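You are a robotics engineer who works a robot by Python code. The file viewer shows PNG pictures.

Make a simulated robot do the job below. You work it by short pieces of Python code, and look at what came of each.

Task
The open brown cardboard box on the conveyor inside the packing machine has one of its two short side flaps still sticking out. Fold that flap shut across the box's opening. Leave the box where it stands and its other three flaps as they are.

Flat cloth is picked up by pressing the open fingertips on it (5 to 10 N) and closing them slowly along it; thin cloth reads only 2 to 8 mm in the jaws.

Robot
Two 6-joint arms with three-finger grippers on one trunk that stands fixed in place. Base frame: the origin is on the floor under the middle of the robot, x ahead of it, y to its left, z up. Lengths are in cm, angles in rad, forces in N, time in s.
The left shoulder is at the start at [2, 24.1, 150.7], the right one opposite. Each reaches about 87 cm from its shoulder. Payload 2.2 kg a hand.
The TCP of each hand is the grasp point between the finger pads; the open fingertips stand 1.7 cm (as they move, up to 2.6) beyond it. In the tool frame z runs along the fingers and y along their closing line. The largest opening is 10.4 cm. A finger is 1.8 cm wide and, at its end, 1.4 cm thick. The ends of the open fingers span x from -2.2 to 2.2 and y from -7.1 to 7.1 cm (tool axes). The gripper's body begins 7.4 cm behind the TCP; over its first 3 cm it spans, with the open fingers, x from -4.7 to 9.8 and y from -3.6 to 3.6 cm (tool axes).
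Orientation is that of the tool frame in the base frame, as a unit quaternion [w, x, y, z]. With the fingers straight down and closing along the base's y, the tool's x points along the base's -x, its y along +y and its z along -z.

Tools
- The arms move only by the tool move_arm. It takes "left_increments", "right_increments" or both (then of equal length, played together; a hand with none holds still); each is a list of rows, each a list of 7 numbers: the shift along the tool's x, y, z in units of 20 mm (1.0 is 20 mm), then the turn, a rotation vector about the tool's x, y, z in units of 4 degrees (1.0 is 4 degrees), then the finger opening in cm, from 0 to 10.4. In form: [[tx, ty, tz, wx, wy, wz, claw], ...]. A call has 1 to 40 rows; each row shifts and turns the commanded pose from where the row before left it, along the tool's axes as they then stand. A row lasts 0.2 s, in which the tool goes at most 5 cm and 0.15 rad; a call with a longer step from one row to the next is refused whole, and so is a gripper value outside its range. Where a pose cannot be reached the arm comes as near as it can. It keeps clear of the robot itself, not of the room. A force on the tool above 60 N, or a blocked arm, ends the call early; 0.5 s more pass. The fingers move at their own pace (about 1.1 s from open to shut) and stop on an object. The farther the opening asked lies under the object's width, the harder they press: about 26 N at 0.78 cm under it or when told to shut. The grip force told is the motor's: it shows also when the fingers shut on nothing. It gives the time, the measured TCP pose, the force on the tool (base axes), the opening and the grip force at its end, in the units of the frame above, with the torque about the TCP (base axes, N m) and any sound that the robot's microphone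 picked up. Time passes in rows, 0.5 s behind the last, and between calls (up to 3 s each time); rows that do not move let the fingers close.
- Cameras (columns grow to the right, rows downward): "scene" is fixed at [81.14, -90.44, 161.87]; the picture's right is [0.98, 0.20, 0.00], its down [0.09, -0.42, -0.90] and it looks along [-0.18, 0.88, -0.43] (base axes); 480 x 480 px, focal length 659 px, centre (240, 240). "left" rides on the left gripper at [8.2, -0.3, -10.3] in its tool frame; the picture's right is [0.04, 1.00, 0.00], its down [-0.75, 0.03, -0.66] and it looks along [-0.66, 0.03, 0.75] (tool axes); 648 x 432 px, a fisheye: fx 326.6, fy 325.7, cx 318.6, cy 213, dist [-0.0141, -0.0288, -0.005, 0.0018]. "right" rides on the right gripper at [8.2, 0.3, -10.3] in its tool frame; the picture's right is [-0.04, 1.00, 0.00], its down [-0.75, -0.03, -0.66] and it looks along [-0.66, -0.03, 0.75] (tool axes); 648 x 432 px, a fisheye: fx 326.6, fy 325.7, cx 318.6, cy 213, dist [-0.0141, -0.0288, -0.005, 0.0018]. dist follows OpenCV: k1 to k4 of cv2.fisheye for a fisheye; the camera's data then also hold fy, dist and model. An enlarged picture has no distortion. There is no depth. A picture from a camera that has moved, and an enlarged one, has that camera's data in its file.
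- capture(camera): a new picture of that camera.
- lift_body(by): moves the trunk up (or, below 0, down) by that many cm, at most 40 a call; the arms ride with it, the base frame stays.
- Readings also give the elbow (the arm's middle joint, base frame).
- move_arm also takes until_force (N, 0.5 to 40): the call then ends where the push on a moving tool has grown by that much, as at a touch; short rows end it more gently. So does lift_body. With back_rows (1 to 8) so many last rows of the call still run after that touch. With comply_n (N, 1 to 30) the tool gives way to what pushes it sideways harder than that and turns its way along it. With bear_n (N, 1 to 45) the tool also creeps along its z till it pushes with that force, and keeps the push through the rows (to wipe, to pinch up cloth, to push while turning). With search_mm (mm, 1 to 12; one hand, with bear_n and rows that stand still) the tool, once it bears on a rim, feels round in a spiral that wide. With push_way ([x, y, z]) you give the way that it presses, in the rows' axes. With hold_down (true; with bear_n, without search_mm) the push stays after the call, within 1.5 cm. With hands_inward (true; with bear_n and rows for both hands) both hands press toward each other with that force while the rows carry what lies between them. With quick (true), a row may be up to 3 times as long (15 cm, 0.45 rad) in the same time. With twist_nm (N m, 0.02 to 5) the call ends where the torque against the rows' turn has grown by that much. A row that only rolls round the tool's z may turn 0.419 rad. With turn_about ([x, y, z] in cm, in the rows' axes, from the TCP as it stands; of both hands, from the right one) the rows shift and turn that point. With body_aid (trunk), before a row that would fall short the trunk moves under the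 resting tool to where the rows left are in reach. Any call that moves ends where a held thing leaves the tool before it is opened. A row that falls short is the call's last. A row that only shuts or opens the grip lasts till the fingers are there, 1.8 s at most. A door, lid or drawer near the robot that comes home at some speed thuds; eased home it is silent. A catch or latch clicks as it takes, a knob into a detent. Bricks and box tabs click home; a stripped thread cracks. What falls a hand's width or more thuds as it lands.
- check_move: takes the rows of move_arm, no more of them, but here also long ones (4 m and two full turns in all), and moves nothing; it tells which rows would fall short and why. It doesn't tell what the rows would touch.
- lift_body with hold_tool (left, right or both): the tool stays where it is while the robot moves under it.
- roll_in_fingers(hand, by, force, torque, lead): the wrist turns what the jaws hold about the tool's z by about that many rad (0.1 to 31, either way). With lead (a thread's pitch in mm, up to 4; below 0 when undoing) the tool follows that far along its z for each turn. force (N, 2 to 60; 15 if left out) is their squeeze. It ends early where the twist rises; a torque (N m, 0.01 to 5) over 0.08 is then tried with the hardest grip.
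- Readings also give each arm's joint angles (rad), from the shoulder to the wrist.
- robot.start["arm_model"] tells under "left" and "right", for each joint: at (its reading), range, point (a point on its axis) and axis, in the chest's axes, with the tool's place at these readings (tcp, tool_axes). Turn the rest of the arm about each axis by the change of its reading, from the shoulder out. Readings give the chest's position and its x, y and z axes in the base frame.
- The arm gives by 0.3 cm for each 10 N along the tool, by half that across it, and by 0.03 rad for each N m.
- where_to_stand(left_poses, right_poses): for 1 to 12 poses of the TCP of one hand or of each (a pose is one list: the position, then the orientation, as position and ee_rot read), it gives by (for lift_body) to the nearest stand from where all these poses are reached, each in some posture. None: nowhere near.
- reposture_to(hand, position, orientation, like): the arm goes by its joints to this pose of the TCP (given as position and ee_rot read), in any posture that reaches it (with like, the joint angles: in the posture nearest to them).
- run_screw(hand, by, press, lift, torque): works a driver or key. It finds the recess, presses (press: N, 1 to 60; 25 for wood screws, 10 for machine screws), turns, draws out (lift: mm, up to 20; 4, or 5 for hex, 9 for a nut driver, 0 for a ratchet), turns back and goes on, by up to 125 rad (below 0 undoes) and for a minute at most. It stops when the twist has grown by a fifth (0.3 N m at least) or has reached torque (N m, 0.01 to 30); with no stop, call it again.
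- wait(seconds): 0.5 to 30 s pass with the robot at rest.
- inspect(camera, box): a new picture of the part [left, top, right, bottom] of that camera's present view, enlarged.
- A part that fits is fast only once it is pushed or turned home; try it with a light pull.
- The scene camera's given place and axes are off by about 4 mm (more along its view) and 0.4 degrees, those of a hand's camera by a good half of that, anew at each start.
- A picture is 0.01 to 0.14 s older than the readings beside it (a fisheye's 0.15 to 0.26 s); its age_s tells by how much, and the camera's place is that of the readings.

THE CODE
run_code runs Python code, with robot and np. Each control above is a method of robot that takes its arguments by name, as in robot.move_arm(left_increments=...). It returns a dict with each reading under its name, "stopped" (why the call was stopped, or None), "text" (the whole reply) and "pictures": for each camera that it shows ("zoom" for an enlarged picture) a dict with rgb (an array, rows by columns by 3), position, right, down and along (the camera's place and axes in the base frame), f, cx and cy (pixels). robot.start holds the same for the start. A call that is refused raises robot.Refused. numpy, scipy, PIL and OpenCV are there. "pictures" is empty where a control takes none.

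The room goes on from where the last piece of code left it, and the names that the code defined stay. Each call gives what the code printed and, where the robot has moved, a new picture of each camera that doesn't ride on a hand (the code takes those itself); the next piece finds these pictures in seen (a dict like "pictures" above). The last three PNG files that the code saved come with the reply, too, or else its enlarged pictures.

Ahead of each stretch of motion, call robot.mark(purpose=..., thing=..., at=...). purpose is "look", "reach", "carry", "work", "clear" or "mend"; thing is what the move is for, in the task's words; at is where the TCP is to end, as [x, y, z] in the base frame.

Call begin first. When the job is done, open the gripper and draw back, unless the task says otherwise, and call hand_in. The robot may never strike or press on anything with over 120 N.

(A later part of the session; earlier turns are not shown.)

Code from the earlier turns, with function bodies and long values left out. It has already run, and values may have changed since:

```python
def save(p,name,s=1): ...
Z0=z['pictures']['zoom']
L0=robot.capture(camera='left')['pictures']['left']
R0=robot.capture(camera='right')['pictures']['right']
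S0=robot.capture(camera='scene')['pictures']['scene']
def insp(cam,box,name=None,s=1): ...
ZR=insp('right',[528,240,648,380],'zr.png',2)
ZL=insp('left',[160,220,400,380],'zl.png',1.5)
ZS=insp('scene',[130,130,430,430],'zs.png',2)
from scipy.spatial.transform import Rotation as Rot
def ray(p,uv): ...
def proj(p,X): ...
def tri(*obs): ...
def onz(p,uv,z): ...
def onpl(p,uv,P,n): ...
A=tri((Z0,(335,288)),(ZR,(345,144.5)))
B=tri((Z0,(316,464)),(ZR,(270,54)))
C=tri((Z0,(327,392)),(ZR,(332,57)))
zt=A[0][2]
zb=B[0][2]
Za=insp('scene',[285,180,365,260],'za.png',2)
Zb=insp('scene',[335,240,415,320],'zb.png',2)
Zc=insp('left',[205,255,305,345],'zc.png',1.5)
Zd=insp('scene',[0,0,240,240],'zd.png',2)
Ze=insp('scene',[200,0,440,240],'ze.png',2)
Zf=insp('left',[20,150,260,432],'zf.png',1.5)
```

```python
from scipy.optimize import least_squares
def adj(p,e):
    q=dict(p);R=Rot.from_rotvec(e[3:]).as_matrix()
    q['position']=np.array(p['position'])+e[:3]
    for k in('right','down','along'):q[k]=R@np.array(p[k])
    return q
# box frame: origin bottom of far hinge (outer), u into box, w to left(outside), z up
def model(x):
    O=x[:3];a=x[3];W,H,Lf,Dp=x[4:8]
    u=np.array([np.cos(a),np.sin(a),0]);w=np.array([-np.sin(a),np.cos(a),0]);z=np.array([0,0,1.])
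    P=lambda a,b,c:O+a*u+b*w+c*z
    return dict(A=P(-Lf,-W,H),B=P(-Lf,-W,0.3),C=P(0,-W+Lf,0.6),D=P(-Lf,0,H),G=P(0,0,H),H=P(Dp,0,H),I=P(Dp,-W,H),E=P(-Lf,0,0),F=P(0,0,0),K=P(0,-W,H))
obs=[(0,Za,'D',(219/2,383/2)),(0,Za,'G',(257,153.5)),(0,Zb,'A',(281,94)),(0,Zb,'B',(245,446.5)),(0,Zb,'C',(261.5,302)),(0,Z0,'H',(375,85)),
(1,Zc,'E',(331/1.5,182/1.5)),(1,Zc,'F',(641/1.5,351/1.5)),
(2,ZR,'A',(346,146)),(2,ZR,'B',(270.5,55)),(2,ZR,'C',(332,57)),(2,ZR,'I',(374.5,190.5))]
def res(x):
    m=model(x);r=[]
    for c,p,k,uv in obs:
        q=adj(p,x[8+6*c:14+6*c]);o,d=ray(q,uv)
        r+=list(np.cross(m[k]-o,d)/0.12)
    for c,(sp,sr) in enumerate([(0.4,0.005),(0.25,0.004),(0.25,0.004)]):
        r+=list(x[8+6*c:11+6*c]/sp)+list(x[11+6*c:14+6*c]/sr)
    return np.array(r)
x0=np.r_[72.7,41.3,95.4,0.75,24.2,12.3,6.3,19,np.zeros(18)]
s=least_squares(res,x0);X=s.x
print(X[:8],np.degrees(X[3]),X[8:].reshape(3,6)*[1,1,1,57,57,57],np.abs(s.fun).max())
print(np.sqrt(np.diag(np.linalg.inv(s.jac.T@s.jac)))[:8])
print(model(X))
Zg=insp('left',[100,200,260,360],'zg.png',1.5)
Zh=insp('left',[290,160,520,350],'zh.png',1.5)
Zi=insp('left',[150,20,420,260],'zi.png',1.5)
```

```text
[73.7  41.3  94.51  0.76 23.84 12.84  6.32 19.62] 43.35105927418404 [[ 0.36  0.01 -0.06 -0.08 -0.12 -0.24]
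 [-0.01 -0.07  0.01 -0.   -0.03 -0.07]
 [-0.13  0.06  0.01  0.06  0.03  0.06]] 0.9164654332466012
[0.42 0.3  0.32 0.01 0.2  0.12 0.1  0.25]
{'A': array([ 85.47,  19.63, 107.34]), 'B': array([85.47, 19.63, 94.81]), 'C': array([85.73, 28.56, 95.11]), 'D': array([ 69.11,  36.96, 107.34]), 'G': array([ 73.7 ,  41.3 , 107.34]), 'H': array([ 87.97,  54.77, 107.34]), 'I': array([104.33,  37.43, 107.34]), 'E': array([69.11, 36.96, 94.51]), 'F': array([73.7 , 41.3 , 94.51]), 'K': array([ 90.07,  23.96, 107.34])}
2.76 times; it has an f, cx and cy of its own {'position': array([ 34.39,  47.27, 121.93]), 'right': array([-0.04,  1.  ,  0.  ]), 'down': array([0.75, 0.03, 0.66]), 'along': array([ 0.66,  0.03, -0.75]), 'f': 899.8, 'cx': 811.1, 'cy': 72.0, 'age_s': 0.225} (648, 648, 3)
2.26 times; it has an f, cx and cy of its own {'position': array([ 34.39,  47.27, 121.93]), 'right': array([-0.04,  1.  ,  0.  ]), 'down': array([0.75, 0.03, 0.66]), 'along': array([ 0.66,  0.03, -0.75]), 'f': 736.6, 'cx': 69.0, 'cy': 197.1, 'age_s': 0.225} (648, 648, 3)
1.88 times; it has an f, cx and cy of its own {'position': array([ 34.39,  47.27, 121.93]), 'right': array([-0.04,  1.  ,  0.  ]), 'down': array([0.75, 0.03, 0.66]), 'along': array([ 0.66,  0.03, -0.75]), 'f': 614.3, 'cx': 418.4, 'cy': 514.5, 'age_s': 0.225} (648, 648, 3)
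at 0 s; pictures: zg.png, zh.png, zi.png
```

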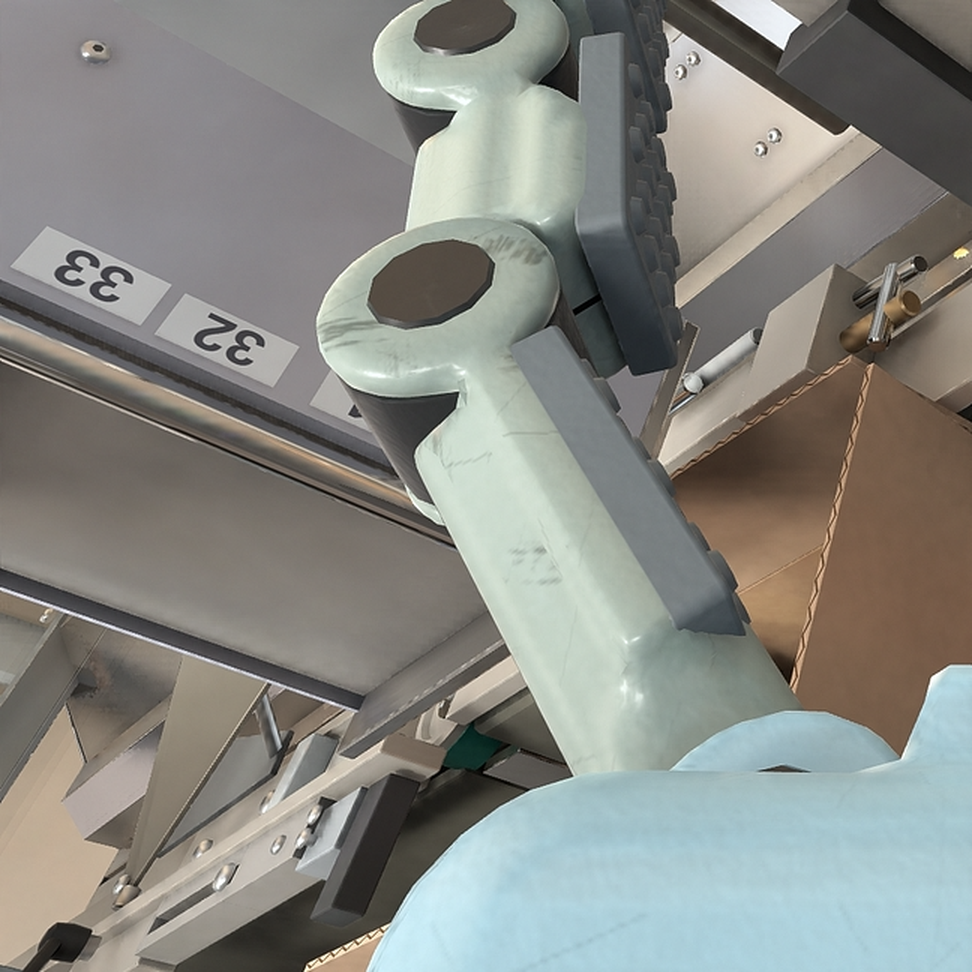

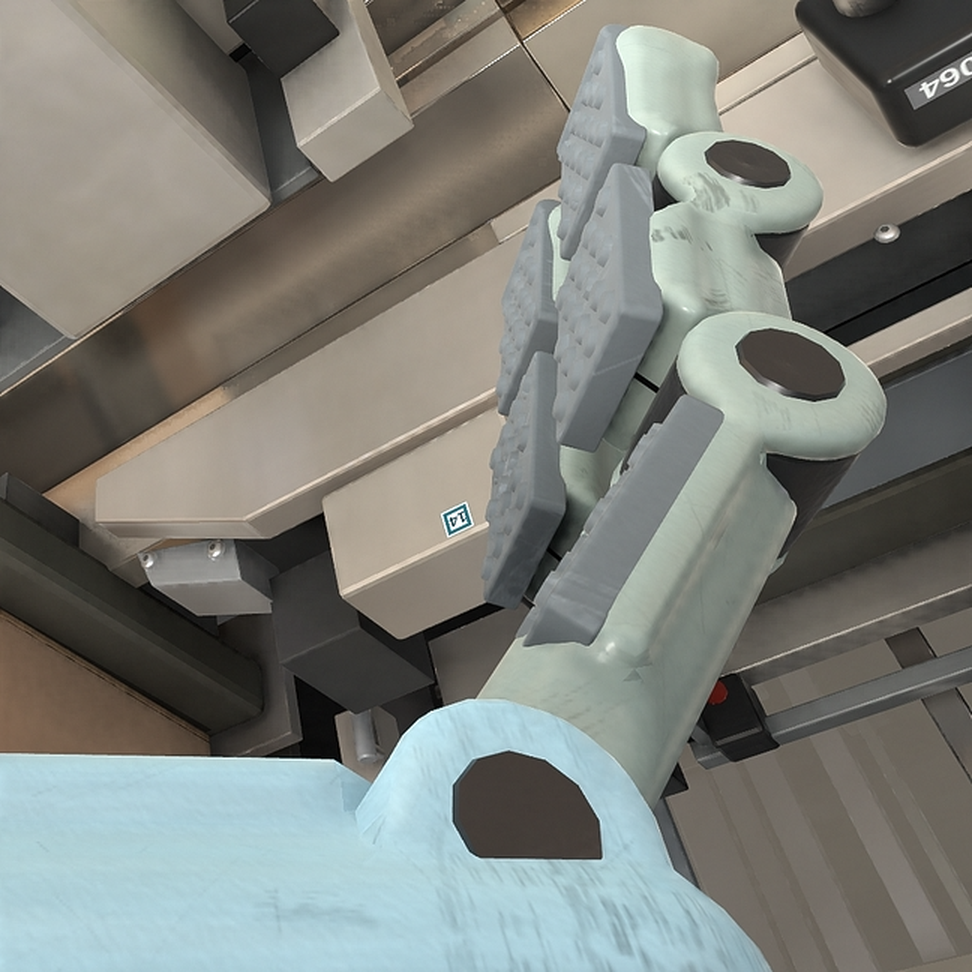

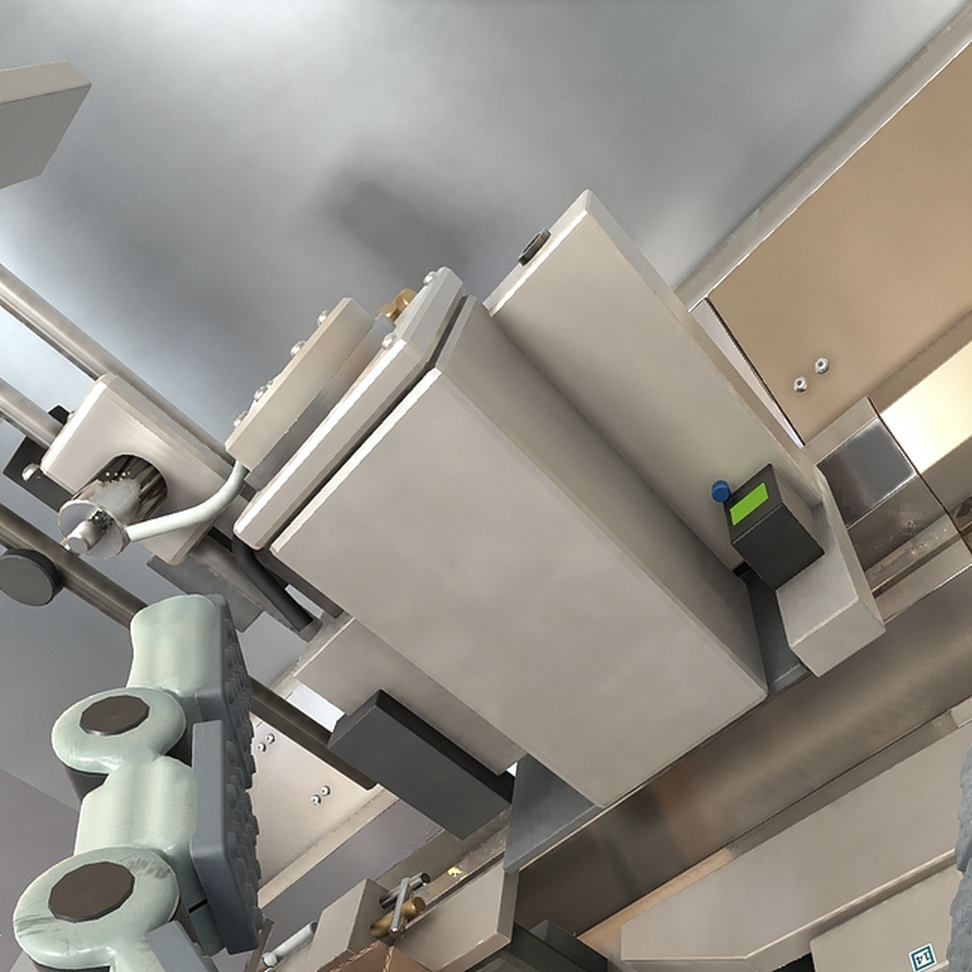

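```python
eS,eL,eR=X[8:14],X[14:20],X[20:26]
O=X[:3].copy();yaw=X[3]
U=np.array([np.cos(yaw),np.sin(yaw),0]);Wv=np.array([-np.sin(yaw),np.cos(yaw),0]);Zv=np.array([0,0,1.])
def tob(P):P=np.array(P);return np.array([(P-O)@U,(P-O)@Wv,P[2]])
def fromb(b):return np.array([O[0],O[1],0])+b[0]*U+b[1]*Wv+b[2]*Zv
s_=lambda p,u,v,k=1:(adj(p,eS),(u/k,v/k))
l_=lambda p,u,v,k=1.5:(adj(p,eL),(u/k,v/k))
r_=lambda p,u,v,k=2:(adj(p,eR),(u/k,v/k))
def T(n,*o):
    P,e=tri(*o);print(n,P,'box',tob(P),e);return P
pp=T('pusher near top',s_(Z0,190,293),l_(Zg,343,756),r_(ZR,818,162))
print('pusher far top',tob(onz(*s_(Za,52,630,2),pp[2])),tob(onz(*s_(Za,32,637,2),pp[2])))
print('pusher far bottom',tob(onpl(*l_(Zg,698,326),pp,U)))
T('blk ftr',s_(Za,80,247,2),l_(Zh,341,595))
T('blk btr',s_(Za,213,212,2),l_(Zh,400,639))
T('blk fbr',s_(Za,76,429,2),l_(Zh,323,499))
g=T('guide',s_(Za,147,503,2),l_(Zh,247,520))
print('guide end',tob(onpl(*l_(Zh,97,523),g,U)),tob(onpl(*l_(Zh,97,478),g,U)))
T('dark blk',s_(Za,262,288,2),l_(Zh,360,627))
f=T('flange',s_(ZS,191,402,2),l_(Zi,405,341))
for uv in[(272,548),(436,368),(767,695),(603,808)]:print(' housing',onz(*l_(Zi,*uv),f[2]),tob(onz(*l_(Zi,*uv),f[2])))
pi=T('pusher inner',s_(ZS,444,490,2),r_(ZR,764,22),l_(Zf,425,236))
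for uv in[(347,642),(347,0),(412,428),(412,0)]:print(' post near',tob(onpl(*s_(ZS,*uv,2),pi,Wv)))
pb=onpl(*s_(ZS,347,642,2),pi,Wv)
print(' post far',tob(onpl(*s_(ZS,215,0,2),pb,U)),onpl(*s_(ZS,215,0,2),pb,U))
for uv in[(155,360),(245,455),(343,352),(97,357),(660,274)]:print(' post top',tob(onpl(*s_(Ze,*uv,2),pi,Wv)))
print('left tcp',tob(robot.start['left_position']),'shoulder',tob([2,24.1,150.7]),'elbow',tob(robot.start['left_elbow']))
```

```text
pusher near top [ 76.56  22.74 104.26] box [-10.67 -15.46 104.26] [0.18, 0.01, 0.18]
pusher far top [-10.93  -1.47 104.26] [-11.39  -1.52 104.26]
pusher far bottom [-10.67  -1.89  95.16]
blk ftr [ 64.24  55.94 101.85] box [  3.17  17.15 101.85] [0.04, 0.04]
blk btr [ 66.63  58.34 101.86] box [  6.56  17.24 101.86] [0.03, 0.03]
blk fbr [64.31 55.96 97.92] box [ 3.24 17.1  97.92] [0.0, 0.0]
guide [66.08 53.59 97.5 ] box [ 2.9  14.16 97.5 ] [0.03, 0.03]
guide end [ 2.9   7.04 94.1 ] [ 2.9   7.02 91.74]
dark blk [ 67.79  57.43 100.69] box [  6.77  15.79 100.69] [0.01, 0.01]
flange [42.97 40.78 92.45] box [-22.7   20.72  92.45] [0.17, 0.17]
 housing [50.2  35.37 92.45] [-21.16  11.82  92.45]
 housing [43.88 41.7  92.45] [-21.41  20.76  92.45]
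 housing [55.86 53.59 92.45] [-4.53 21.19 92.45]
 housing [62.27 47.24 92.45] [-4.24 12.17 92.45]
pusher inner [ 65.67  12.24 103.16] box [-25.78 -15.62 103.16] [0.29, 0.14, 0.38]
 post near [-32.   -15.62  95.42]
 post near [-32.03 -15.62 132.71]
 post near [-27.82 -15.62 107.93]
 post near [-28.23 -15.62 132.13]
 post far [-32.    -1.83 129.29] [ 51.68  18.   129.29]
 post top [-31.98 -15.62 138.96]
 post top [-27.8  -15.62 134.71]
 post top [-23.19 -15.62 138.24]
 post top [-34.54 -15.62 139.37]
 post top [ -6.75 -15.62 139.63]
left tcp [-18.22  25.9  111.51] shoulder [-63.95  36.71 150.7 ] elbow [-41.78  46.22 126.11]
at 0 s; pictures: none, as the robot has not moved
```

```python
Zj=insp('scene',[10,200,210,400],'zj.png',2)
Zk=insp('scene',[135,80,245,190],'zk.png',2)
# right gripper outline in its tool x,z (plane y = const)
print(robot.where_to_stand(left_poses=[[69,38,100]+list(np.roll(Rot.from_euler('y',110,degrees=True).as_quat(),1))])['text'])
print(robot.where_to_stand(left_poses=[[69,38,100]+list(np.roll(Rot.from_euler('y',100,degrees=True).as_quat(),1))])['text'])
save(S0,'s0.png',2)
```

```text
2.40 times; it has an f, cx and cy of its own {'position': array([ 81.14, -90.44, 161.87]), 'right': array([0.98, 0.2 , 0.  ]), 'down': array([ 0.09, -0.42, -0.9 ]), 'along': array([-0.18,  0.88, -0.43]), 'f': 1582.5, 'cx': 552.0, 'cy': 96.0, 'age_s': 0.032} (480, 480, 3)
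4.36 times; it has an f, cx and cy of its own {'position': array([ 81.14, -90.44, 161.87]), 'right': array([0.98, 0.2 , 0.  ]), 'down': array([ 0.09, -0.42, -0.9 ]), 'along': array([-0.18,  0.88, -0.43]), 'f': 2877.4, 'cx': 458.2, 'cy': 698.2, 'age_s': 0.032} (480, 480, 3)
by: -30.0
by: -30.0
at 0 s; pictures: scene, zj.png, zk.png, s0.png
```

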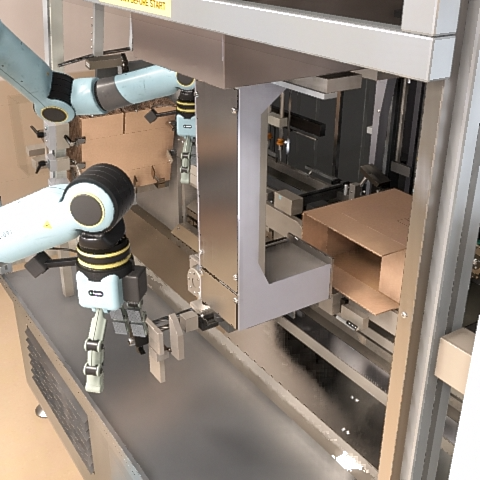

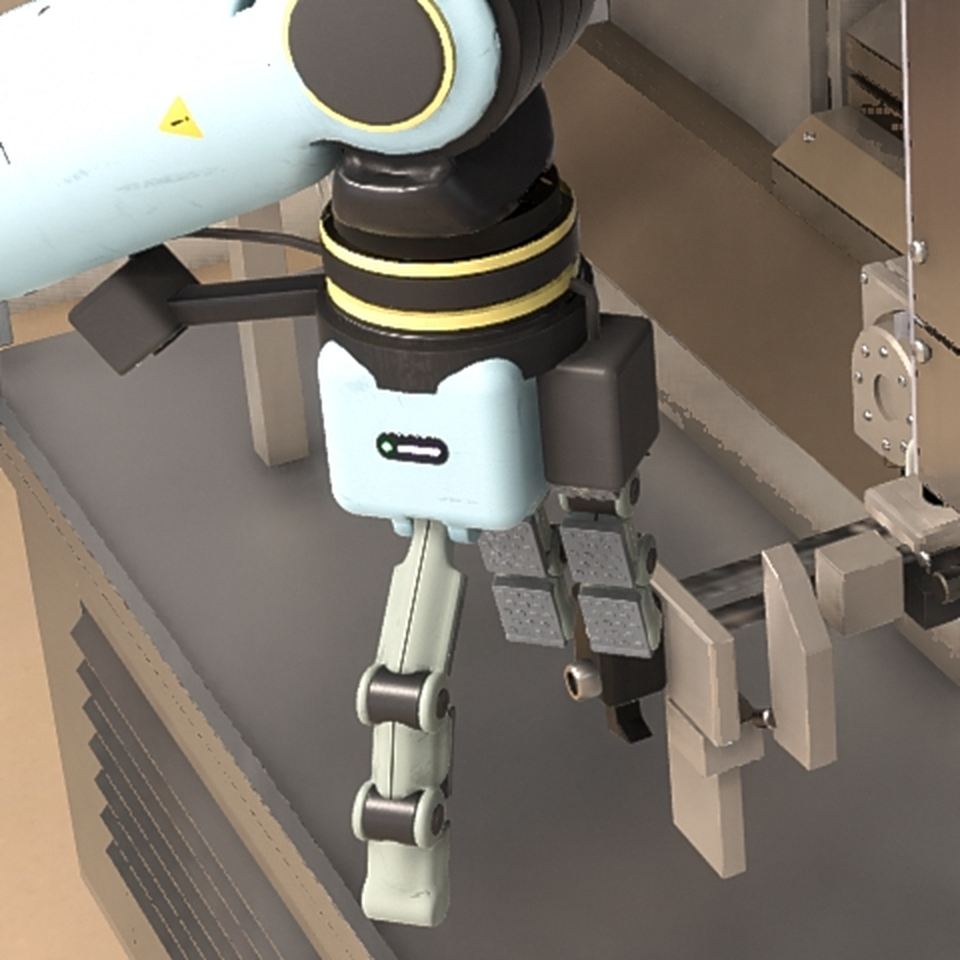

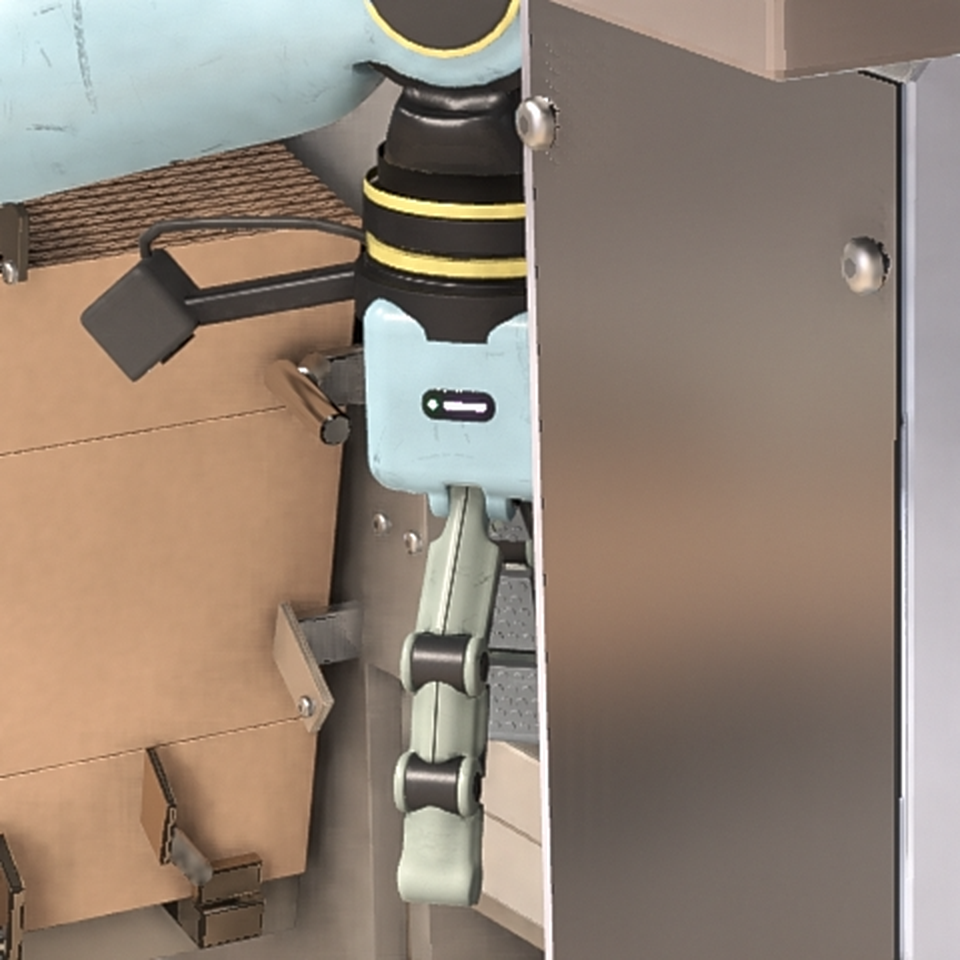

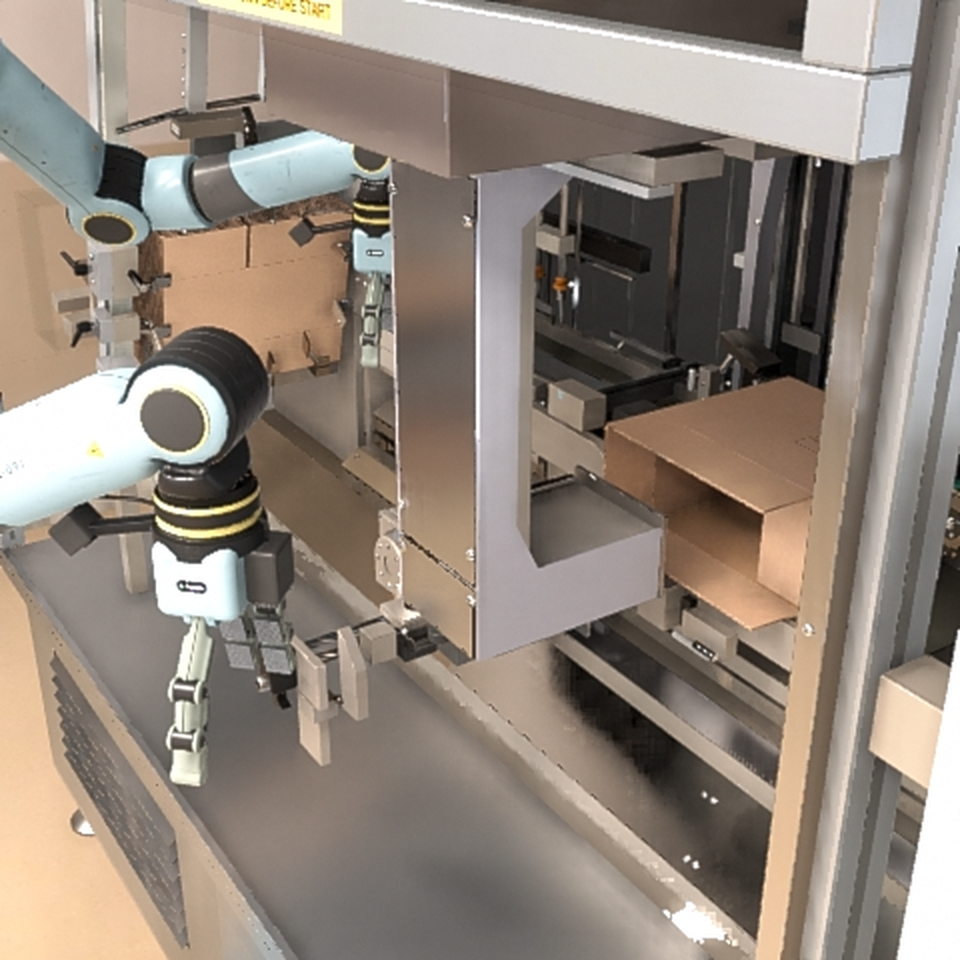

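```python
AM=robot.start['arm_model']['left']
def fk(q,cp,cR,AM=AM):
    R=np.eye(3);t=np.zeros(3);pts=[]
    for i in range(7):
        p=np.array(AM['point'][i]);a=np.array(AM['axis'][i]);pts.append(R@p+t)
        if np.linalg.norm(a)>0:
            Ri=Rot.from_rotvec(a/np.linalg.norm(a)*(q[i]-AM['at'][i])).as_matrix()
            t=t+R@(p-Ri@p);R=R@Ri
    tcp=R@np.array(AM['tcp'])+t;TR=R@np.array(AM['tool_axes']).T
    return cR@tcp+cp,cR@TR,np.array(pts)@cR.T+cp
rng=np.array(AM['range']);idx=[0,1,3,4,5,6]
def ik(P,R,q0,cp,cR):
    def full(x):q=np.zeros(7);q[idx]=x;return q
    def f(x):
        p,r,_=fk(full(x),cp,cR);return np.r_[p-P,20*Rot.from_matrix(r@R.T).as_rotvec()]
    s=least_squares(f,np.clip(np.array(q0)[idx],rng[idx,0]+1e-3,rng[idx,1]-1e-3),bounds=(rng[idx,0],rng[idx,1]))
    return full(s.x),np.linalg.norm(s.fun)
def ori(yaw,pitch,roll=0):
    return (Rot.from_euler('z',yaw,degrees=True)*Rot.from_euler('y',90+pitch,degrees=True)*Rot.from_euler('z',roll,degrees=True)).as_matrix()
def quat(R):return list(np.roll(Rot.from_matrix(R).as_quat(),1))
def mat(q):return Rot.from_quat(np.roll(q,-1)).as_matrix()
cp0=np.array(robot.start['chest position']);cR0=np.array(robot.start['chest axes']).T
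q0=np.array(robot.start['left_joint angles'])
P0=np.array(robot.start['left_position']);Rs=mat(robot.start['left_ee_rot'])
for yw,pt in[(0,20),(-10,20),(0,30),(-15,25),(-25,25),(0,10)]:
    R=ori(yw,pt);tip=fromb([0.5,-5,98.5]);P=tip-2.6*R[:,2]
    print(yw,pt,P,robot.where_to_stand(left_poses=[list(P)+quat(R)])['text'])
    for dz in(0,-10,-15,-20,-30):
        q,e=ik(P,R,[0.6,0.4,0,1.0,1.0,-0.5,-0.5],cp0+[0,0,dz],cR0);pts=fk(q,cp0+[0,0,dz],cR0)[2]
        print('   ',dz,q,round(e,2),'elb',tob(pts[3]),'wr',tob(pts[5]))
# deck's front edge: intersect planes
def line_uz(p,uv):
    o,d=ray(p,uv);ob=tob(o);return np.array([ob[0],ob[2]]),np.array([d@U,d[2]])
def isect(a,b):
    t=np.linalg.solve(np.c_[a[1],-b[1]],b[0]-a[0]);return a[0]+t[0]*a[1]
for a in[(30,600),(285,955)]:
  for b in[(400,260),(670,10)]:
    print('deck edge',isect(line_uz(*s_(S0,*a,2)),line_uz(*r_(R0,*b,1.5))))
```

```text
0 20 [75.05 38.01 99.39] by: -40.0
    0 [ 0.8   0.19  0.    0.18  2.46 -0.24 -2.41] 3.87 elb [-40.3   23.34 129.51] wr [-18.44  11.02 109.94]
    -10 [ 0.69  0.23  0.    0.63  1.15 -0.22 -1.02] 0.0 elb [-41.47  26.11 116.84] wr [-15.77  10.35 106.65]
    -15 [ 0.63  0.25  0.    0.9   0.63 -0.35 -0.46] 0.0 elb [-42.14  27.73 110.59] wr [-15.78  10.35 106.65]
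    -20 [ 0.62  0.27  0.    1.07  0.48 -0.49 -0.28] 0.0 elb [-41.92  28.45 105.53] wr [-15.78  10.35 106.64]
    -30 [ 0.68  0.3   0.    1.27  0.39 -0.75 -0.13] 0.0 elb [-40.2   28.41  97.16] wr [-15.78  10.35 106.64]
-10 20 [75.09 38.43 99.39] by: -40.0
    0 [ 0.81  0.23  0.    0.18  2.09 -0.36 -2.1 ] 4.73 elb [-39.44  24.47 129.81] wr [-16.79  13.19 110.51]
    -10 [ 0.8   0.28  0.    0.41  1.66 -0.42 -1.61] 0.0 elb [-38.75  25.92 119.83] wr [-12.86  12.95 106.66]
    -15 [ 0.68  0.31  0.    0.78  1.17 -0.46 -1.02] 0.0 elb [-40.1   28.4  112.27] wr [-12.86  12.94 106.65]
    -20 [ 0.66  0.33  0.    0.97  0.94 -0.56 -0.73] 0.0 elb [-40.06  29.46 106.97] wr [-12.86  12.94 106.65]
    -30 [ 0.71  0.37  0.    1.19  0.74 -0.77 -0.44] 0.0 elb [-38.53  29.88  98.47] wr [-12.86  12.94 106.65]
0 30 [75.25 38.01 99.8 ] by: -50.0
    0 [ 0.85  0.19  0.    0.18  1.57 -0.16 -1.53] 3.14 elb [-39.52  22.74 130.82] wr [-16.95   9.86 112.45]
    -10 [ 0.73  0.23  0.    0.69  0.57 -0.42 -0.45] 0.0 elb [-40.73  25.57 117.82] wr [-14.5    9.15 110.41]
    -15 [ 0.69  0.25  0.    0.91  0.43 -0.58 -0.28] 0.0 elb [-40.99  26.7  112.04] wr [-14.5    9.15 110.41]
    -20 [ 0.7   0.27  0.    1.05  0.38 -0.73 -0.2 ] 0.0 elb [-40.58  27.11 107.28] wr [-14.5    9.15 110.4 ]
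    -30 [ 0.78  0.29  0.    1.22  0.35 -0.97 -0.12] 0.0 elb [-38.76  26.61  99.48] wr [-14.5    9.15 110.4 ]
-15 25 [75.22 38.62 99.6 ] by: -50.0
    0 [ 0.83  0.25  0.    0.18  1.77 -0.4  -1.84] 4.87 elb [-38.7   24.64 130.6 ] wr [-15.37  13.53 112.04]
    -10 [ 0.95  0.3   0.    0.18  1.59 -0.53 -1.65] 0.05 elb [-36.36  24.56 124.01] wr [-10.88  13.36 108.6 ]
    -15 [ 0.75  0.33  0.    0.7   1.13 -0.61 -1.03] 0.0 elb [-38.56  27.94 114.13] wr [-10.83  13.36 108.57]
    -20 [ 0.73  0.35  0.    0.9   0.97 -0.7  -0.79] 0.0 elb [-38.54  29.01 108.75] wr [-10.83  13.36 108.57]
    -30 [ 0.78  0.39  0.    1.11  0.81 -0.9  -0.54] 0.0 elb [-37.1   29.36 100.41] wr [-10.83  13.36 108.57]
-25 25 [75.36 39.   99.6 ] by: -50.0
    0 [ 0.84  0.28  0.    0.18  1.67 -0.53 -1.82] 6.31 elb [-38.01  25.43 131.03] wr [-14.03  15.05 112.87]
    -10 [ 0.96  0.33  0.    0.18  1.54 -0.67 -1.68] 1.83 elb [-35.71  25.43 124.5 ] wr [ -9.63  15.04 109.53]
    -15 [ 1.03  0.36  0.    0.18  1.47 -0.75 -1.59] 0.02 elb [-34.6   25.44 121.6 ] wr [ -7.49  15.05 108.58]
    -20 [ 0.85  0.39  0.    0.66  1.23 -0.83 -1.16] 0.0 elb [-36.2   28.25 112.12] wr [ -7.47  15.05 108.57]
    -30 [ 0.87  0.43  0.    0.93  1.06 -0.98 -0.84] 0.0 elb [-35.38  29.26 102.95] wr [ -7.47  15.05 108.57]
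0 10 [74.94 38.01 98.95] by: -40.0
    0 [ 0.76  0.19  0.    0.18  2.79 -0.37 -2.72] 5.23 elb [-41.04  23.81 128.43] wr [-19.87  11.93 107.86]
    -10 [ 0.75  0.22  0.    0.38  2.57 -0.32 -2.46] 0.0 elb [-40.61  24.78 118.34] wr [-16.55  11.1  102.65]
    -15 [ 0.61  0.24  0.    0.8   1.58 -0.17 -1.41] 0.0 elb [-42.6   27.73 110.19] wr [-16.55  11.09 102.65]
    -20 [ 0.58  0.26  0.    1.01  0.81 -0.25 -0.6 ] 0.0 elb [-42.82  28.95 104.62] wr [-16.56  11.09 102.64]
    -30 [ 0.61  0.3   0.    1.27  0.46 -0.5  -0.19] 0.0 elb [-41.49  29.55  95.58] wr [-16.56  11.09 102.63]
deck edge [-199.93  522.55]
deck edge [  31.79 -203.19]
deck edge [ -9.32 -51.42]
deck edge [-44.21  47.22]
at 0 s; pictures: scene
```

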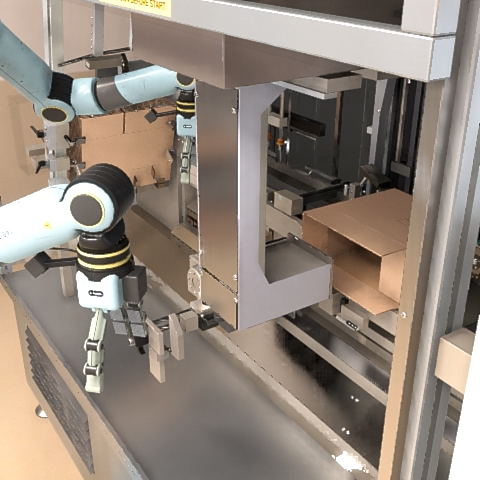

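```python
def rows_from(poses,P,R,claw):
    rows=[]
    for i,(p,r) in enumerate(poses):
        c=claw[i] if hasattr(claw,'__len__') else claw
        rows.append([float(v) for v in np.r_[R.T@(p-P)/2,np.degrees(Rot.from_matrix(R.T@r).as_rotvec())/4,c]]);P,R=p,r
    return rows
for yw,pt in[(0,20),(-10,20),(0,30),(10,20)]:
    R=ori(yw,pt);tip=fromb([0.5,-5,98.5]);P=tip-2.6*R[:,2]
    print(yw,pt,robot.check_move(left_increments=rows_from([(P,R)],P0,Rs,0))['text'])
for x in(55,60,63,66,69,72,75,78,82):
    print(x,[robot.where_to_stand(left_poses=[[x,38,z]+quat(ori(0,20))])['by'] for z in(100,115,130)])
for z in (60,65,70,75):
    print(z,[tob(onz(*s_(S0,*a,2),z))[:2] for a in[(30,600),(285,955)]],[tob(onz(*r_(R0,*b,1.5),z))[:2] for b in[(400,260),(670,10)]],[tob(onz(*l_(L0,*b,1.5),z))[:2] for b in[(90,265),(218,5)]])
```

```text
0 20 left hand would fall short: row 1 (row 1: the arm is stretched; short by 4.5 cm and 0.157 rad; the last pose is in reach with the trunk moved by -20.0 cm; with body_aid the robot looks for a place from which the rows are in reach)
-10 20 left hand would fall short: row 1 (row 1: the arm is stretched; short by 5.0 cm and 0.175 rad; the last pose is in reach with the trunk moved by -20.0 cm; with body_aid the robot looks for a place from which the rows are in reach)
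0 30 left hand would fall short: row 1 (row 1: the arm is stretched; short by 3.5 cm and 0.105 rad; the last pose is in reach with the trunk moved by -20.0 cm; with body_aid the robot looks for a place from which the rows are in reach)
10 20 left hand would fall short: row 1 (row 1: the arm is stretched; short by 3.9 cm and 0.14 rad; the last pose is in reach with the trunk moved by -15.0 cm; with body_aid the robot looks for a place from which the rows are in reach)
55 [-10.0, 0.0, 0.0]
60 [-10.0, 0.0, 0.0]
63 [-20.0, 0.0, 0.0]
66 [-20.0, -10.0, 0.0]
69 [-30.0, -10.0, 0.0]
72 [-30.0, -20.0, -10.0]
75 [-40.0, -30.0, -10.0]
78 [-50.0, -30.0, -10.0]
82 [-60.0, -30.0, -10.0]
60 [array([-52.24,  79.16]), array([-48.74,  -5.54])] [array([-46.32, -64.3 ]), array([-48.09, -10.91])] [array([-45.22, -52.82]), array([-47.35,   6.12])]
65 [array([-53.84,  70.3 ]), array([-50.5 , -10.24])] [array([-47.98, -61.23]), array([-49.61, -12.14])] [array([-43.55, -46.03]), array([-45.51,   8.15])]
70 [array([-55.44,  61.45]), array([-52.27, -14.93])] [array([-49.64, -58.16]), array([-51.13, -13.38])] [array([-41.88, -39.24]), array([-43.67,  10.18])]
75 [array([-57.03,  52.59]), array([-54.04, -19.63])] [array([-51.3 , -55.09]), array([-52.65, -14.61])] [array([-40.21, -32.45]), array([-41.83,  12.21])]
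at 0 s; pictures: scene
```

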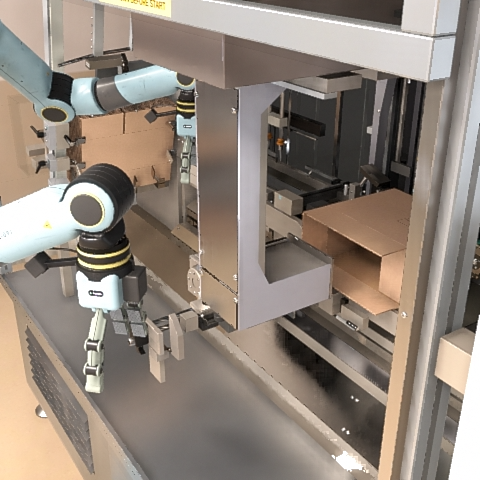

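```python
Zm=insp('right',[560,340,648,432],'zm.png',1.5)
Zn=insp('scene',[255,50,385,180],'zn.png',2)
for nm,uv in[('plate',(497,395)),('blk',(510,370)),('blk2',(645,350)),('black bar',(480,545)),('cup',(320,575)),('overhead left',None)]:
    if uv is None: o=s_(Zd,535,228,2)
    else:o=s_(Ze,*uv,2)
    print(nm)
    for w in(-15,0,10,20,30,45,60):
        P=onpl(*o,fromb([0,w,0]),Wv);print('   ',tob(P),P,'ZR',2*proj(adj(ZR,eR),P),'L0',1.5*proj(L0,P))
```

```text
1.24 times; it has an f, cx and cy of its own {'position': array([ 43.18, -23.76, 121.98]), 'right': array([ 0.04,  1.  , -0.  ]), 'down': array([ 0.75, -0.03,  0.66]), 'along': array([ 0.65, -0.03, -0.76]), 'f': 404.1, 'cx': -218.8, 'cy': -218.8, 'age_s': 0.214} (648, 648, 3)
3.69 times; it has an f, cx and cy of its own {'position': array([ 81.14, -90.44, 161.87]), 'right': array([0.98, 0.2 , 0.  ]), 'down': array([ 0.09, -0.42, -0.9 ]), 'along': array([-0.18,  0.88, -0.43]), 'f': 2434.7, 'cx': -55.4, 'cy': 701.5, 'age_s': 0.032} (480, 480, 3)
plate
    [-14.73 -15.   135.33] [ 73.29  20.28 135.33] ZR [3268.25 2165.33] L0 [140.22 758.98]
    [ -2.54  -0.   130.72] [ 71.86  39.56 130.72] ZR [3767.72 1455.91] L0 [344.71 804.81]
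    [  5.59  10.   127.64] [ 70.9   52.41 127.64] ZR [4005.76 1117.81] L0 [532.21 786.63]
    [ 13.72  20.   124.57] [ 69.95  65.26 124.57] ZR [4195.07  848.93] L0 [707.25 721.85]
    [ 21.85  30.   121.49] [ 69.    78.12 121.49] ZR [4349.21  629.99] L0 [832.06 640.46]
    [ 34.05  45.   116.88] [ 67.57  97.39 116.88] ZR [4533.32  368.49] L0 [935.53 536.84]
    [ 46.24  60.   112.27] [ 66.14 116.67 112.27] ZR [4677.31  163.98] L0 [984.56 465.69]
blk
    [-14.11 -15.   136.31] [ 73.74  20.71 136.31] ZR [3488.65 2364.91] L0 [147.17 767.82]
    [ -1.81  -0.   131.86] [ 72.39  40.06 131.86] ZR [4002.23 1607.07] L0 [353.25 815.05]
    [  6.39  10.   128.9 ] [ 71.49  52.96 128.9 ] ZR [4245.95 1247.44] L0 [539.01 797.57]
    [ 14.59  20.   125.94] [ 70.58  65.86 125.94] ZR [4439.29  962.15] L0 [711.14 734.  ]
    [ 22.8   30.   122.98] [ 69.68  78.76 122.98] ZR [4596.4   730.32] L0 [834.1  653.57]
    [ 35.1   45.   118.54] [ 68.33  98.12 118.54] ZR [4783.68  453.97] L0 [936.83 550.04]
    [ 47.4  60.  114.1] [ 66.98 117.47 114.1 ] ZR [4929.87  238.25] L0 [985.9  478.15]
blk2
    [ -6.68 -15.   136.28] [ 79.14  25.8  136.28] ZR [2728.04 1859.96] L0 [217.84 792.62]
    [  6.91   0.   131.83] [ 78.73  46.04 131.83] ZR [3125.7  1337.63] L0 [440.22 812.12]
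    [ 15.97  10.   128.87] [ 78.45  59.54 128.87] ZR [3319.08 1083.62] L0 [603.95 777.93]
    [ 25.04  20.   125.91] [ 78.18  73.03 125.91] ZR [3474.69  879.23] L0 [740.08 716.7 ]
    [ 34.1   30.   122.94] [ 77.9   86.52 122.94] ZR [3602.61  711.2 ] L0 [836.36 650.22]
    [ 47.69  45.   118.5 ] [ 77.49 106.76 118.5 ] ZR [3756.83  508.62] L0 [922.66 565.77]
    [ 61.29  60.   114.05] [ 77.08 127.   114.05] ZR [3878.57  348.72] L0 [968.8  504.31]
black bar
    [-15.19 -15.   128.91] [ 72.95  19.96 128.91] ZR [2083.77 1170.72] L0 [132.68 710.56]
    [ -3.08   0.   123.18] [ 71.46  39.19 123.18] ZR [2455.3   736.09] L0 [339.86 728.21]
    [  5.    10.   119.36] [ 70.47  52.   119.36] ZR [2637.33  523.16] L0 [525.37 692.86]
    [ 13.07  20.   115.54] [ 69.48  64.82 115.54] ZR [2784.45  351.05] L0 [693.33 623.31]
    [ 21.15  30.   111.72] [ 68.49  77.63 111.72] ZR [2905.83  209.05] L0 [811.52 548.22]
    [ 33.26  45.   105.99] [ 67.    96.86 105.99] ZR [3052.71   37.24] L0 [910.95 459.22]
    [ 45.38  60.   100.26] [ 65.51 116.08 100.26] ZR [3169.04  -98.85] L0 [959.93 400.  ]
cup
    [-23.56 -15.   128.93] [ 66.87  14.22 128.93] ZR [2562.07 1380.56] L0 [ 53.07 665.36]
    [-12.9    0.   123.21] [ 64.32  32.44 123.21] ZR [3055.84  765.73] L0 [211.79 698.67]
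    [ -5.8   10.   119.39] [ 62.62  44.59 119.39] ZR [3292.7   470.78] L0 [406.28 682.76]
    [  1.31  20.   115.57] [ 60.92  56.74 115.57] ZR [3481.79  235.32] L0 [629.45 609.95]
    [  8.41  30.   111.76] [ 59.22  68.89 111.76] ZR [3636.24   43.01] L0 [795.67 514.68]
    [ 19.07  45.   106.03] [ 56.67  87.11 106.03] ZR [3821.25 -187.36] L0 [921.3  405.37]
    [ 29.72  60.   100.3 ] [ 54.13 105.33 100.3 ] ZR [3966.38 -368.07] L0 [973.5  340.49]
overhead left
    [-48.52 -15.   145.32] [ 48.72  -2.91 145.32] ZR [-984.36 -892.34] L0 [-63.37 581.51]
    [-42.21   0.   142.44] [ 43.01  12.33 142.44] ZR [-1453.72  -536.17] L0 [-50.19 601.8 ]
    [-38.    10.   140.53] [ 39.21  22.49 140.53] ZR [-1709.02  -342.44] L0 [-37.99 630.57]
    [-33.79  20.   138.61] [ 35.4   32.65 138.61] ZR [-1929.3   -175.28] L0 [-67.87 738.46]
    [-29.59  30.   136.7 ] [ 31.59  42.81 136.7 ] ZR [-2121.31   -29.58] L0 [-514.94 2021.32]
    [-23.28  45.   133.82] [ 25.89  58.04 133.82] ZR [-2367.15   156.98] L0 [1928.92  546.53]
    [-16.97  60.   130.95] [ 20.18  73.28 130.95] ZR [-2573.3    313.41] L0 [1114.27  224.59]
at 0 s; pictures: zm.png, zn.png
```

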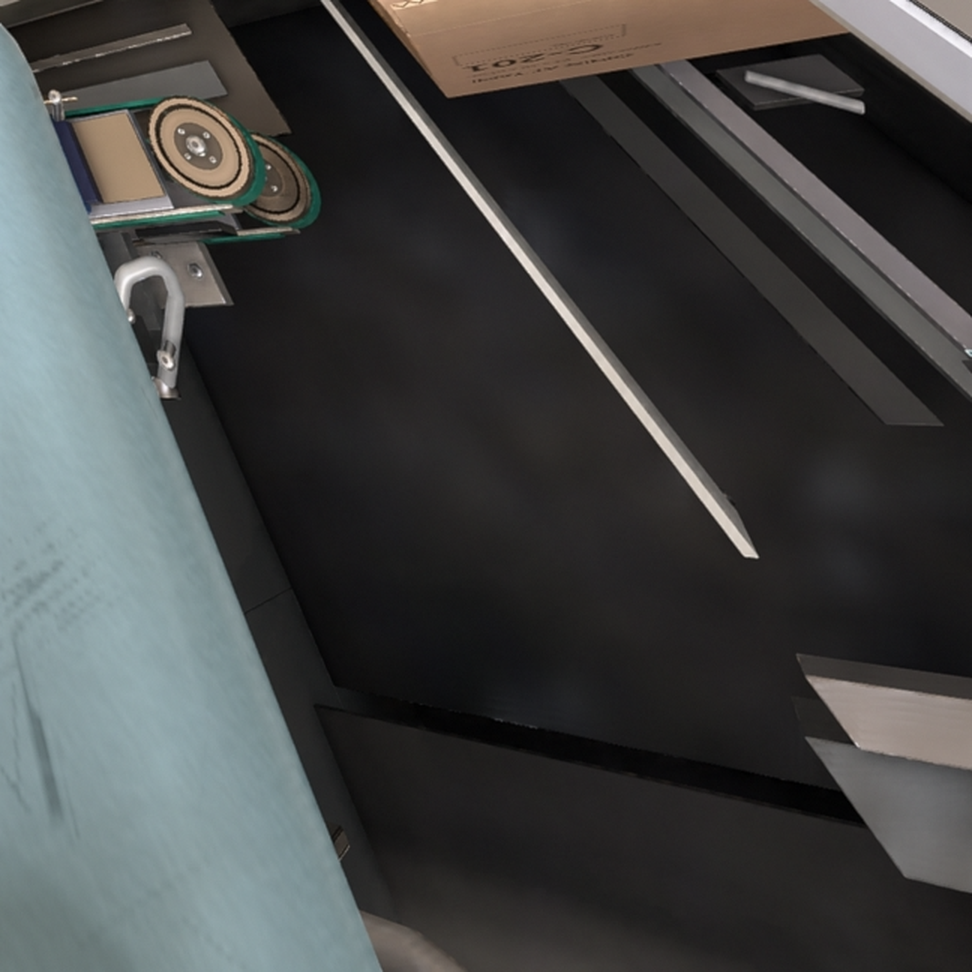

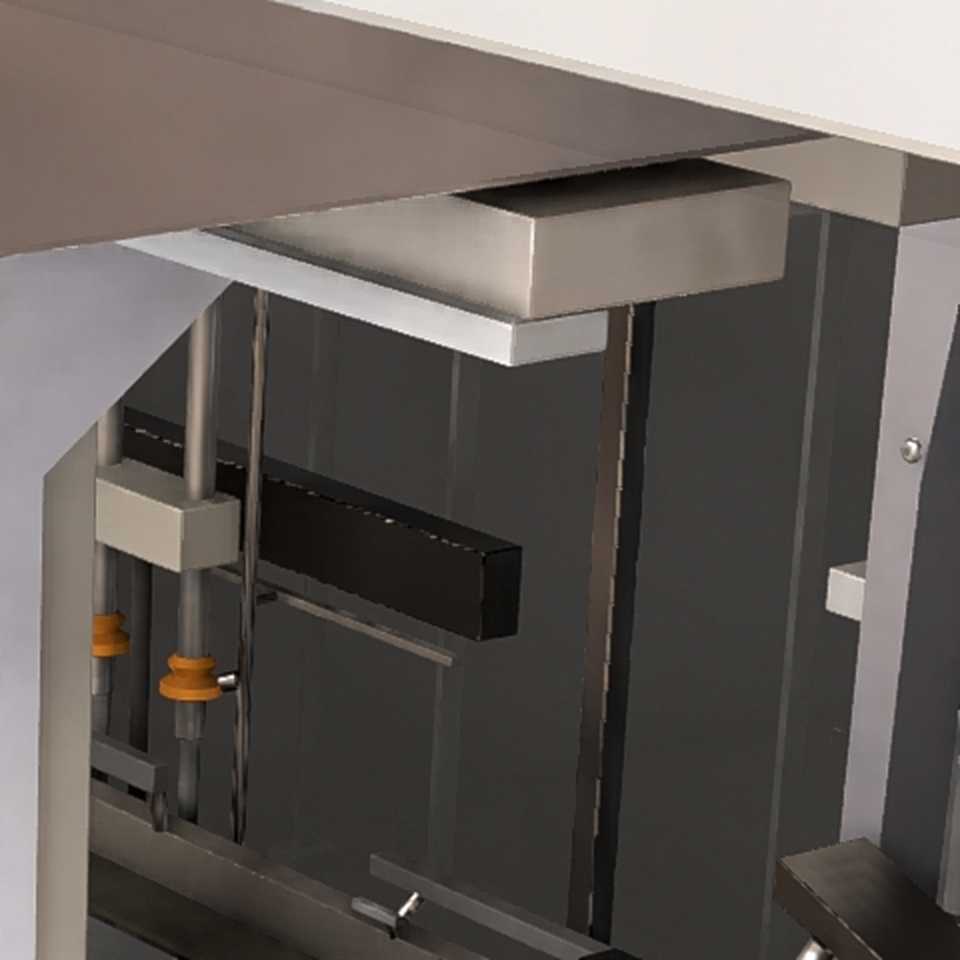

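```python
from scipy.spatial.transform import Slerp
Rw=ori(-10,17,90);print(Rw)
Pst=fromb([-10,10,122])
def ease(n):t=np.arange(1,n+1)/n;return t*t*(3-2*t)*0.6+0.4*t
def path(Pa,Ra,Pb,Rb,n):
    sl=Slerp([0,1],Rot.from_matrix([Ra,Rb]))
    return [(Pa+(Pb-Pa)*s,sl(s).as_matrix()) for s in ease(n)]
# keep the wrist centre on a straight line
Wa=P0-21.2*Rs[:,2];Wb=Pst-21.2*Rw[:,2]
ps=[(p+21.2*r[:,2],r) for p,r in path(Wa,Rs,Wb,Rw,18)]
q=q0
for p,r in ps:
    q,e=ik(p,r,q,cp0,cR0);pts=fk(q,cp0,cR0)[2]
    print(q,round(e,2),'tcp',tob(p),'elb',tob(pts[3]),'wr',tob(pts[5]),'cam',tob(p+r@[10,0,-11]))
rows1=rows_from(ps,P0,Rs,list(np.clip(np.linspace(9.5,-3,18),0,10.4)))
print(robot.check_move(left_increments=rows1)['text'])
```

```text
[[ 0.17  0.29  0.94]
 [ 0.98 -0.05 -0.17]
 [-0.    0.96 -0.29]]
[ 0.25  0.7   0.    1.61  0.68 -1.82 -0.02] 0.0 tcp [-17.49  25.85 111.4 ] elb [-41.84  46.36 126.13] wr [-18.36  25.88 132.6 ] cam [-24.92  33.02 122.1 ]
[ 0.25  0.7   0.    1.61  0.65 -1.77 -0.08] 0.0 tcp [-16.52  25.72 111.31] elb [-41.96  46.44 126.06] wr [-18.51  25.9  132.43] cam [-24.09  33.34 121.58]
[ 0.24  0.7   0.    1.61  0.61 -1.71 -0.16] 0.0 tcp [-15.33  25.47 111.28] elb [-42.1   46.54 125.97] wr [-18.69  25.91 132.22] cam [-23.03  33.66 121.02]
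[ 0.23  0.7   0.    1.62  0.57 -1.64 -0.24] 0.0 tcp [-14.01  25.08 111.35] elb [-42.26  46.65 125.87] wr [-18.89  25.93 131.98] cam [-21.75  33.91 120.47]
[ 0.22  0.7   0.    1.62  0.54 -1.56 -0.32] 0.0 tcp [-12.61  24.5  111.57] elb [-42.44  46.78 125.76] wr [-19.12  25.96 131.71] cam [-20.28  34.06 119.99]
[ 0.21  0.7   0.    1.63  0.51 -1.47 -0.41] 0.0 tcp [-11.22  23.71 111.97] elb [-42.64  46.91 125.65] wr [-19.37  25.98 131.41] cam [-18.67  34.04 119.63]
[ 0.2   0.7   0.    1.63  0.48 -1.37 -0.5 ] 0.0 tcp [ -9.91  22.73 112.54] elb [-42.85  47.04 125.52] wr [-19.64  26.01 131.1 ] cam [-16.99  33.83 119.44]
[ 0.19  0.69  0.    1.64  0.46 -1.26 -0.6 ] 0.0 tcp [ -8.77  21.56 113.3 ] elb [-43.08  47.18 125.4 ] wr [-19.91  26.04 130.78] cam [-15.31  33.41 119.44]
[ 0.18  0.69  0.    1.65  0.45 -1.16 -0.7 ] 0.0 tcp [ -7.87  20.23 114.21] elb [-43.3   47.31 125.27] wr [-20.19  26.07 130.46] cam [-13.7   32.78 119.64]
[ 0.17  0.69  0.    1.65  0.45 -1.05 -0.8 ] 0.0 tcp [ -7.25  18.81 115.23] elb [-43.53  47.44 125.14] wr [-20.47  26.1  130.13] cam [-12.23  31.97 120.03]
[ 0.16  0.69  0.    1.66  0.47 -0.94 -0.91] 0.0 tcp [ -6.93  17.33 116.32] elb [-43.75  47.57 125.01] wr [-20.74  26.12 129.81] cam [-10.96  30.99 120.59]
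[ 0.15  0.69  0.    1.66  0.49 -0.84 -1.03] 0.0 tcp [ -6.91  15.88 117.43] elb [-43.97  47.68 124.89] wr [-21.    26.15 129.5 ] cam [ -9.94  29.92 121.27]
[ 0.14  0.68  0.    1.67  0.54 -0.75 -1.15] 0.0 tcp [ -7.16  14.49 118.49] elb [-44.18  47.79 124.78] wr [-21.25  26.18 129.21] cam [ -9.17  28.79 122.02]
[ 0.13  0.68  0.    1.67  0.6  -0.68 -1.29] 0.0 tcp [ -7.63  13.23 119.47] elb [-44.37  47.89 124.67] wr [-21.48  26.2  128.94] cam [ -8.65  27.68 122.8 ]
[ 0.13  0.68  0.    1.67  0.67 -0.61 -1.43] 0.0 tcp [ -8.22  12.13 120.33] elb [-44.55  47.97 124.58] wr [-21.69  26.22 128.7 ] cam [ -8.36  26.65 123.55]
[ 0.12  0.68  0.    1.68  0.75 -0.56 -1.56] 0.0 tcp [ -8.87  11.22 121.05] elb [-44.7   48.04 124.5 ] wr [-21.87  26.24 128.49] cam [ -8.23  25.73 124.23]
[ 0.11  0.67  0.    1.68  0.83 -0.53 -1.69] 0.0 tcp [ -9.49  10.51 121.6 ] elb [-44.82  48.09 124.43] wr [-22.01  26.25 128.32] cam [ -8.21  24.97 124.79]
[ 0.11  0.67  0.    1.68  0.9  -0.5  -1.79] 0.0 tcp [-10.  10. 122.] elb [-44.91  48.14 124.38] wr [-22.12  26.27 128.2 ] cam [ -8.26  24.41 125.22]
every row is in reach
at 0 s; pictures: scene
```

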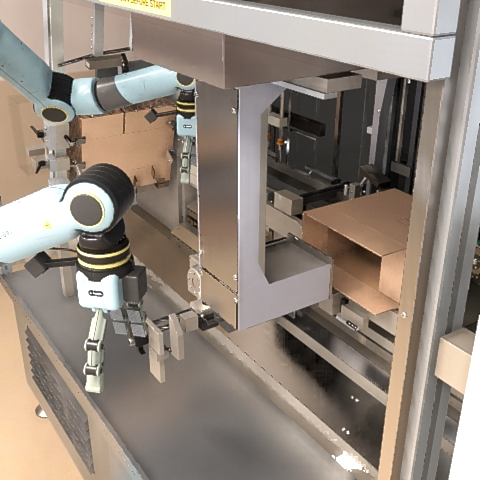

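```python
print('upright',tob(onz(*s_(S0,137,590,2),57)))
robot.mark(purpose='reach',thing='short side flap of the box',at=[float(v) for v in Pst-[0,0,20]])
r=robot.move_arm(left_increments=rows1);print(r['text'])
L1=robot.capture(camera='left')['pictures']['left'];save(L1,'l1.png',1.5)
m=model(X)
print({k:(1.5*proj(L1,v)).round() for k,v in m.items()})
```

```text
upright [-36.24  78.78  57.  ]
clock: 4.1
left_position: [59.52, 41.69, 122.05]
left_ee_rot: [0.454, 0.613, 0.519, 0.385]
left_ft_force: [0.1, 0.4, 0.1]
left_ft_torque: [0.0, 0.0, -0.02]
left_width: 0.0
left_grasp_force: 20.7
left_joint angles: [0.108, 0.674, 0.0, 1.689, 0.867, -0.503, -1.759]
left_elbow: [7.92, 45.56, 124.28]
right_position: [51.56, -24.12, 111.58]
right_ee_rot: [0.0, -0.002, 1.0, 0.0]
right_ft_force: [1.4, 0.2, -0.2]
right_ft_torque: [0.02, 0.0, 0.02]
right_width: 10.41
right_grasp_force: 0.0
right_joint angles: [0.513, 0.0, 0.0, 1.496, 0.0, -2.009, 0.0]
right_elbow: [21.55, -23.98, 122.45]
left joints allow a turn about the tool's z of: [1.222, -4.712]
trunk travel left (down, up): [-69.8, 4.3]
chest position: [0.06, -0.03, 150.68]
chest axes: [[1.0, 0.0, -0.0008], [0.0, 1.0, -0.0002], [0.0008, 0.0002, 1.0]]
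{'A': array([417., 233.]), 'B': array([314., 216.]), 'C': array([299., 147.]), 'D': array([282., 183.]), 'G': array([310.,  82.]), 'H': array([ 400., -125.]), 'I': array([470.,  15.]), 'E': array([153., 172.]), 'F': array([176.,  91.]), 'K': array([430., 174.])}
at 4 s; pictures: scene, l1.png
```

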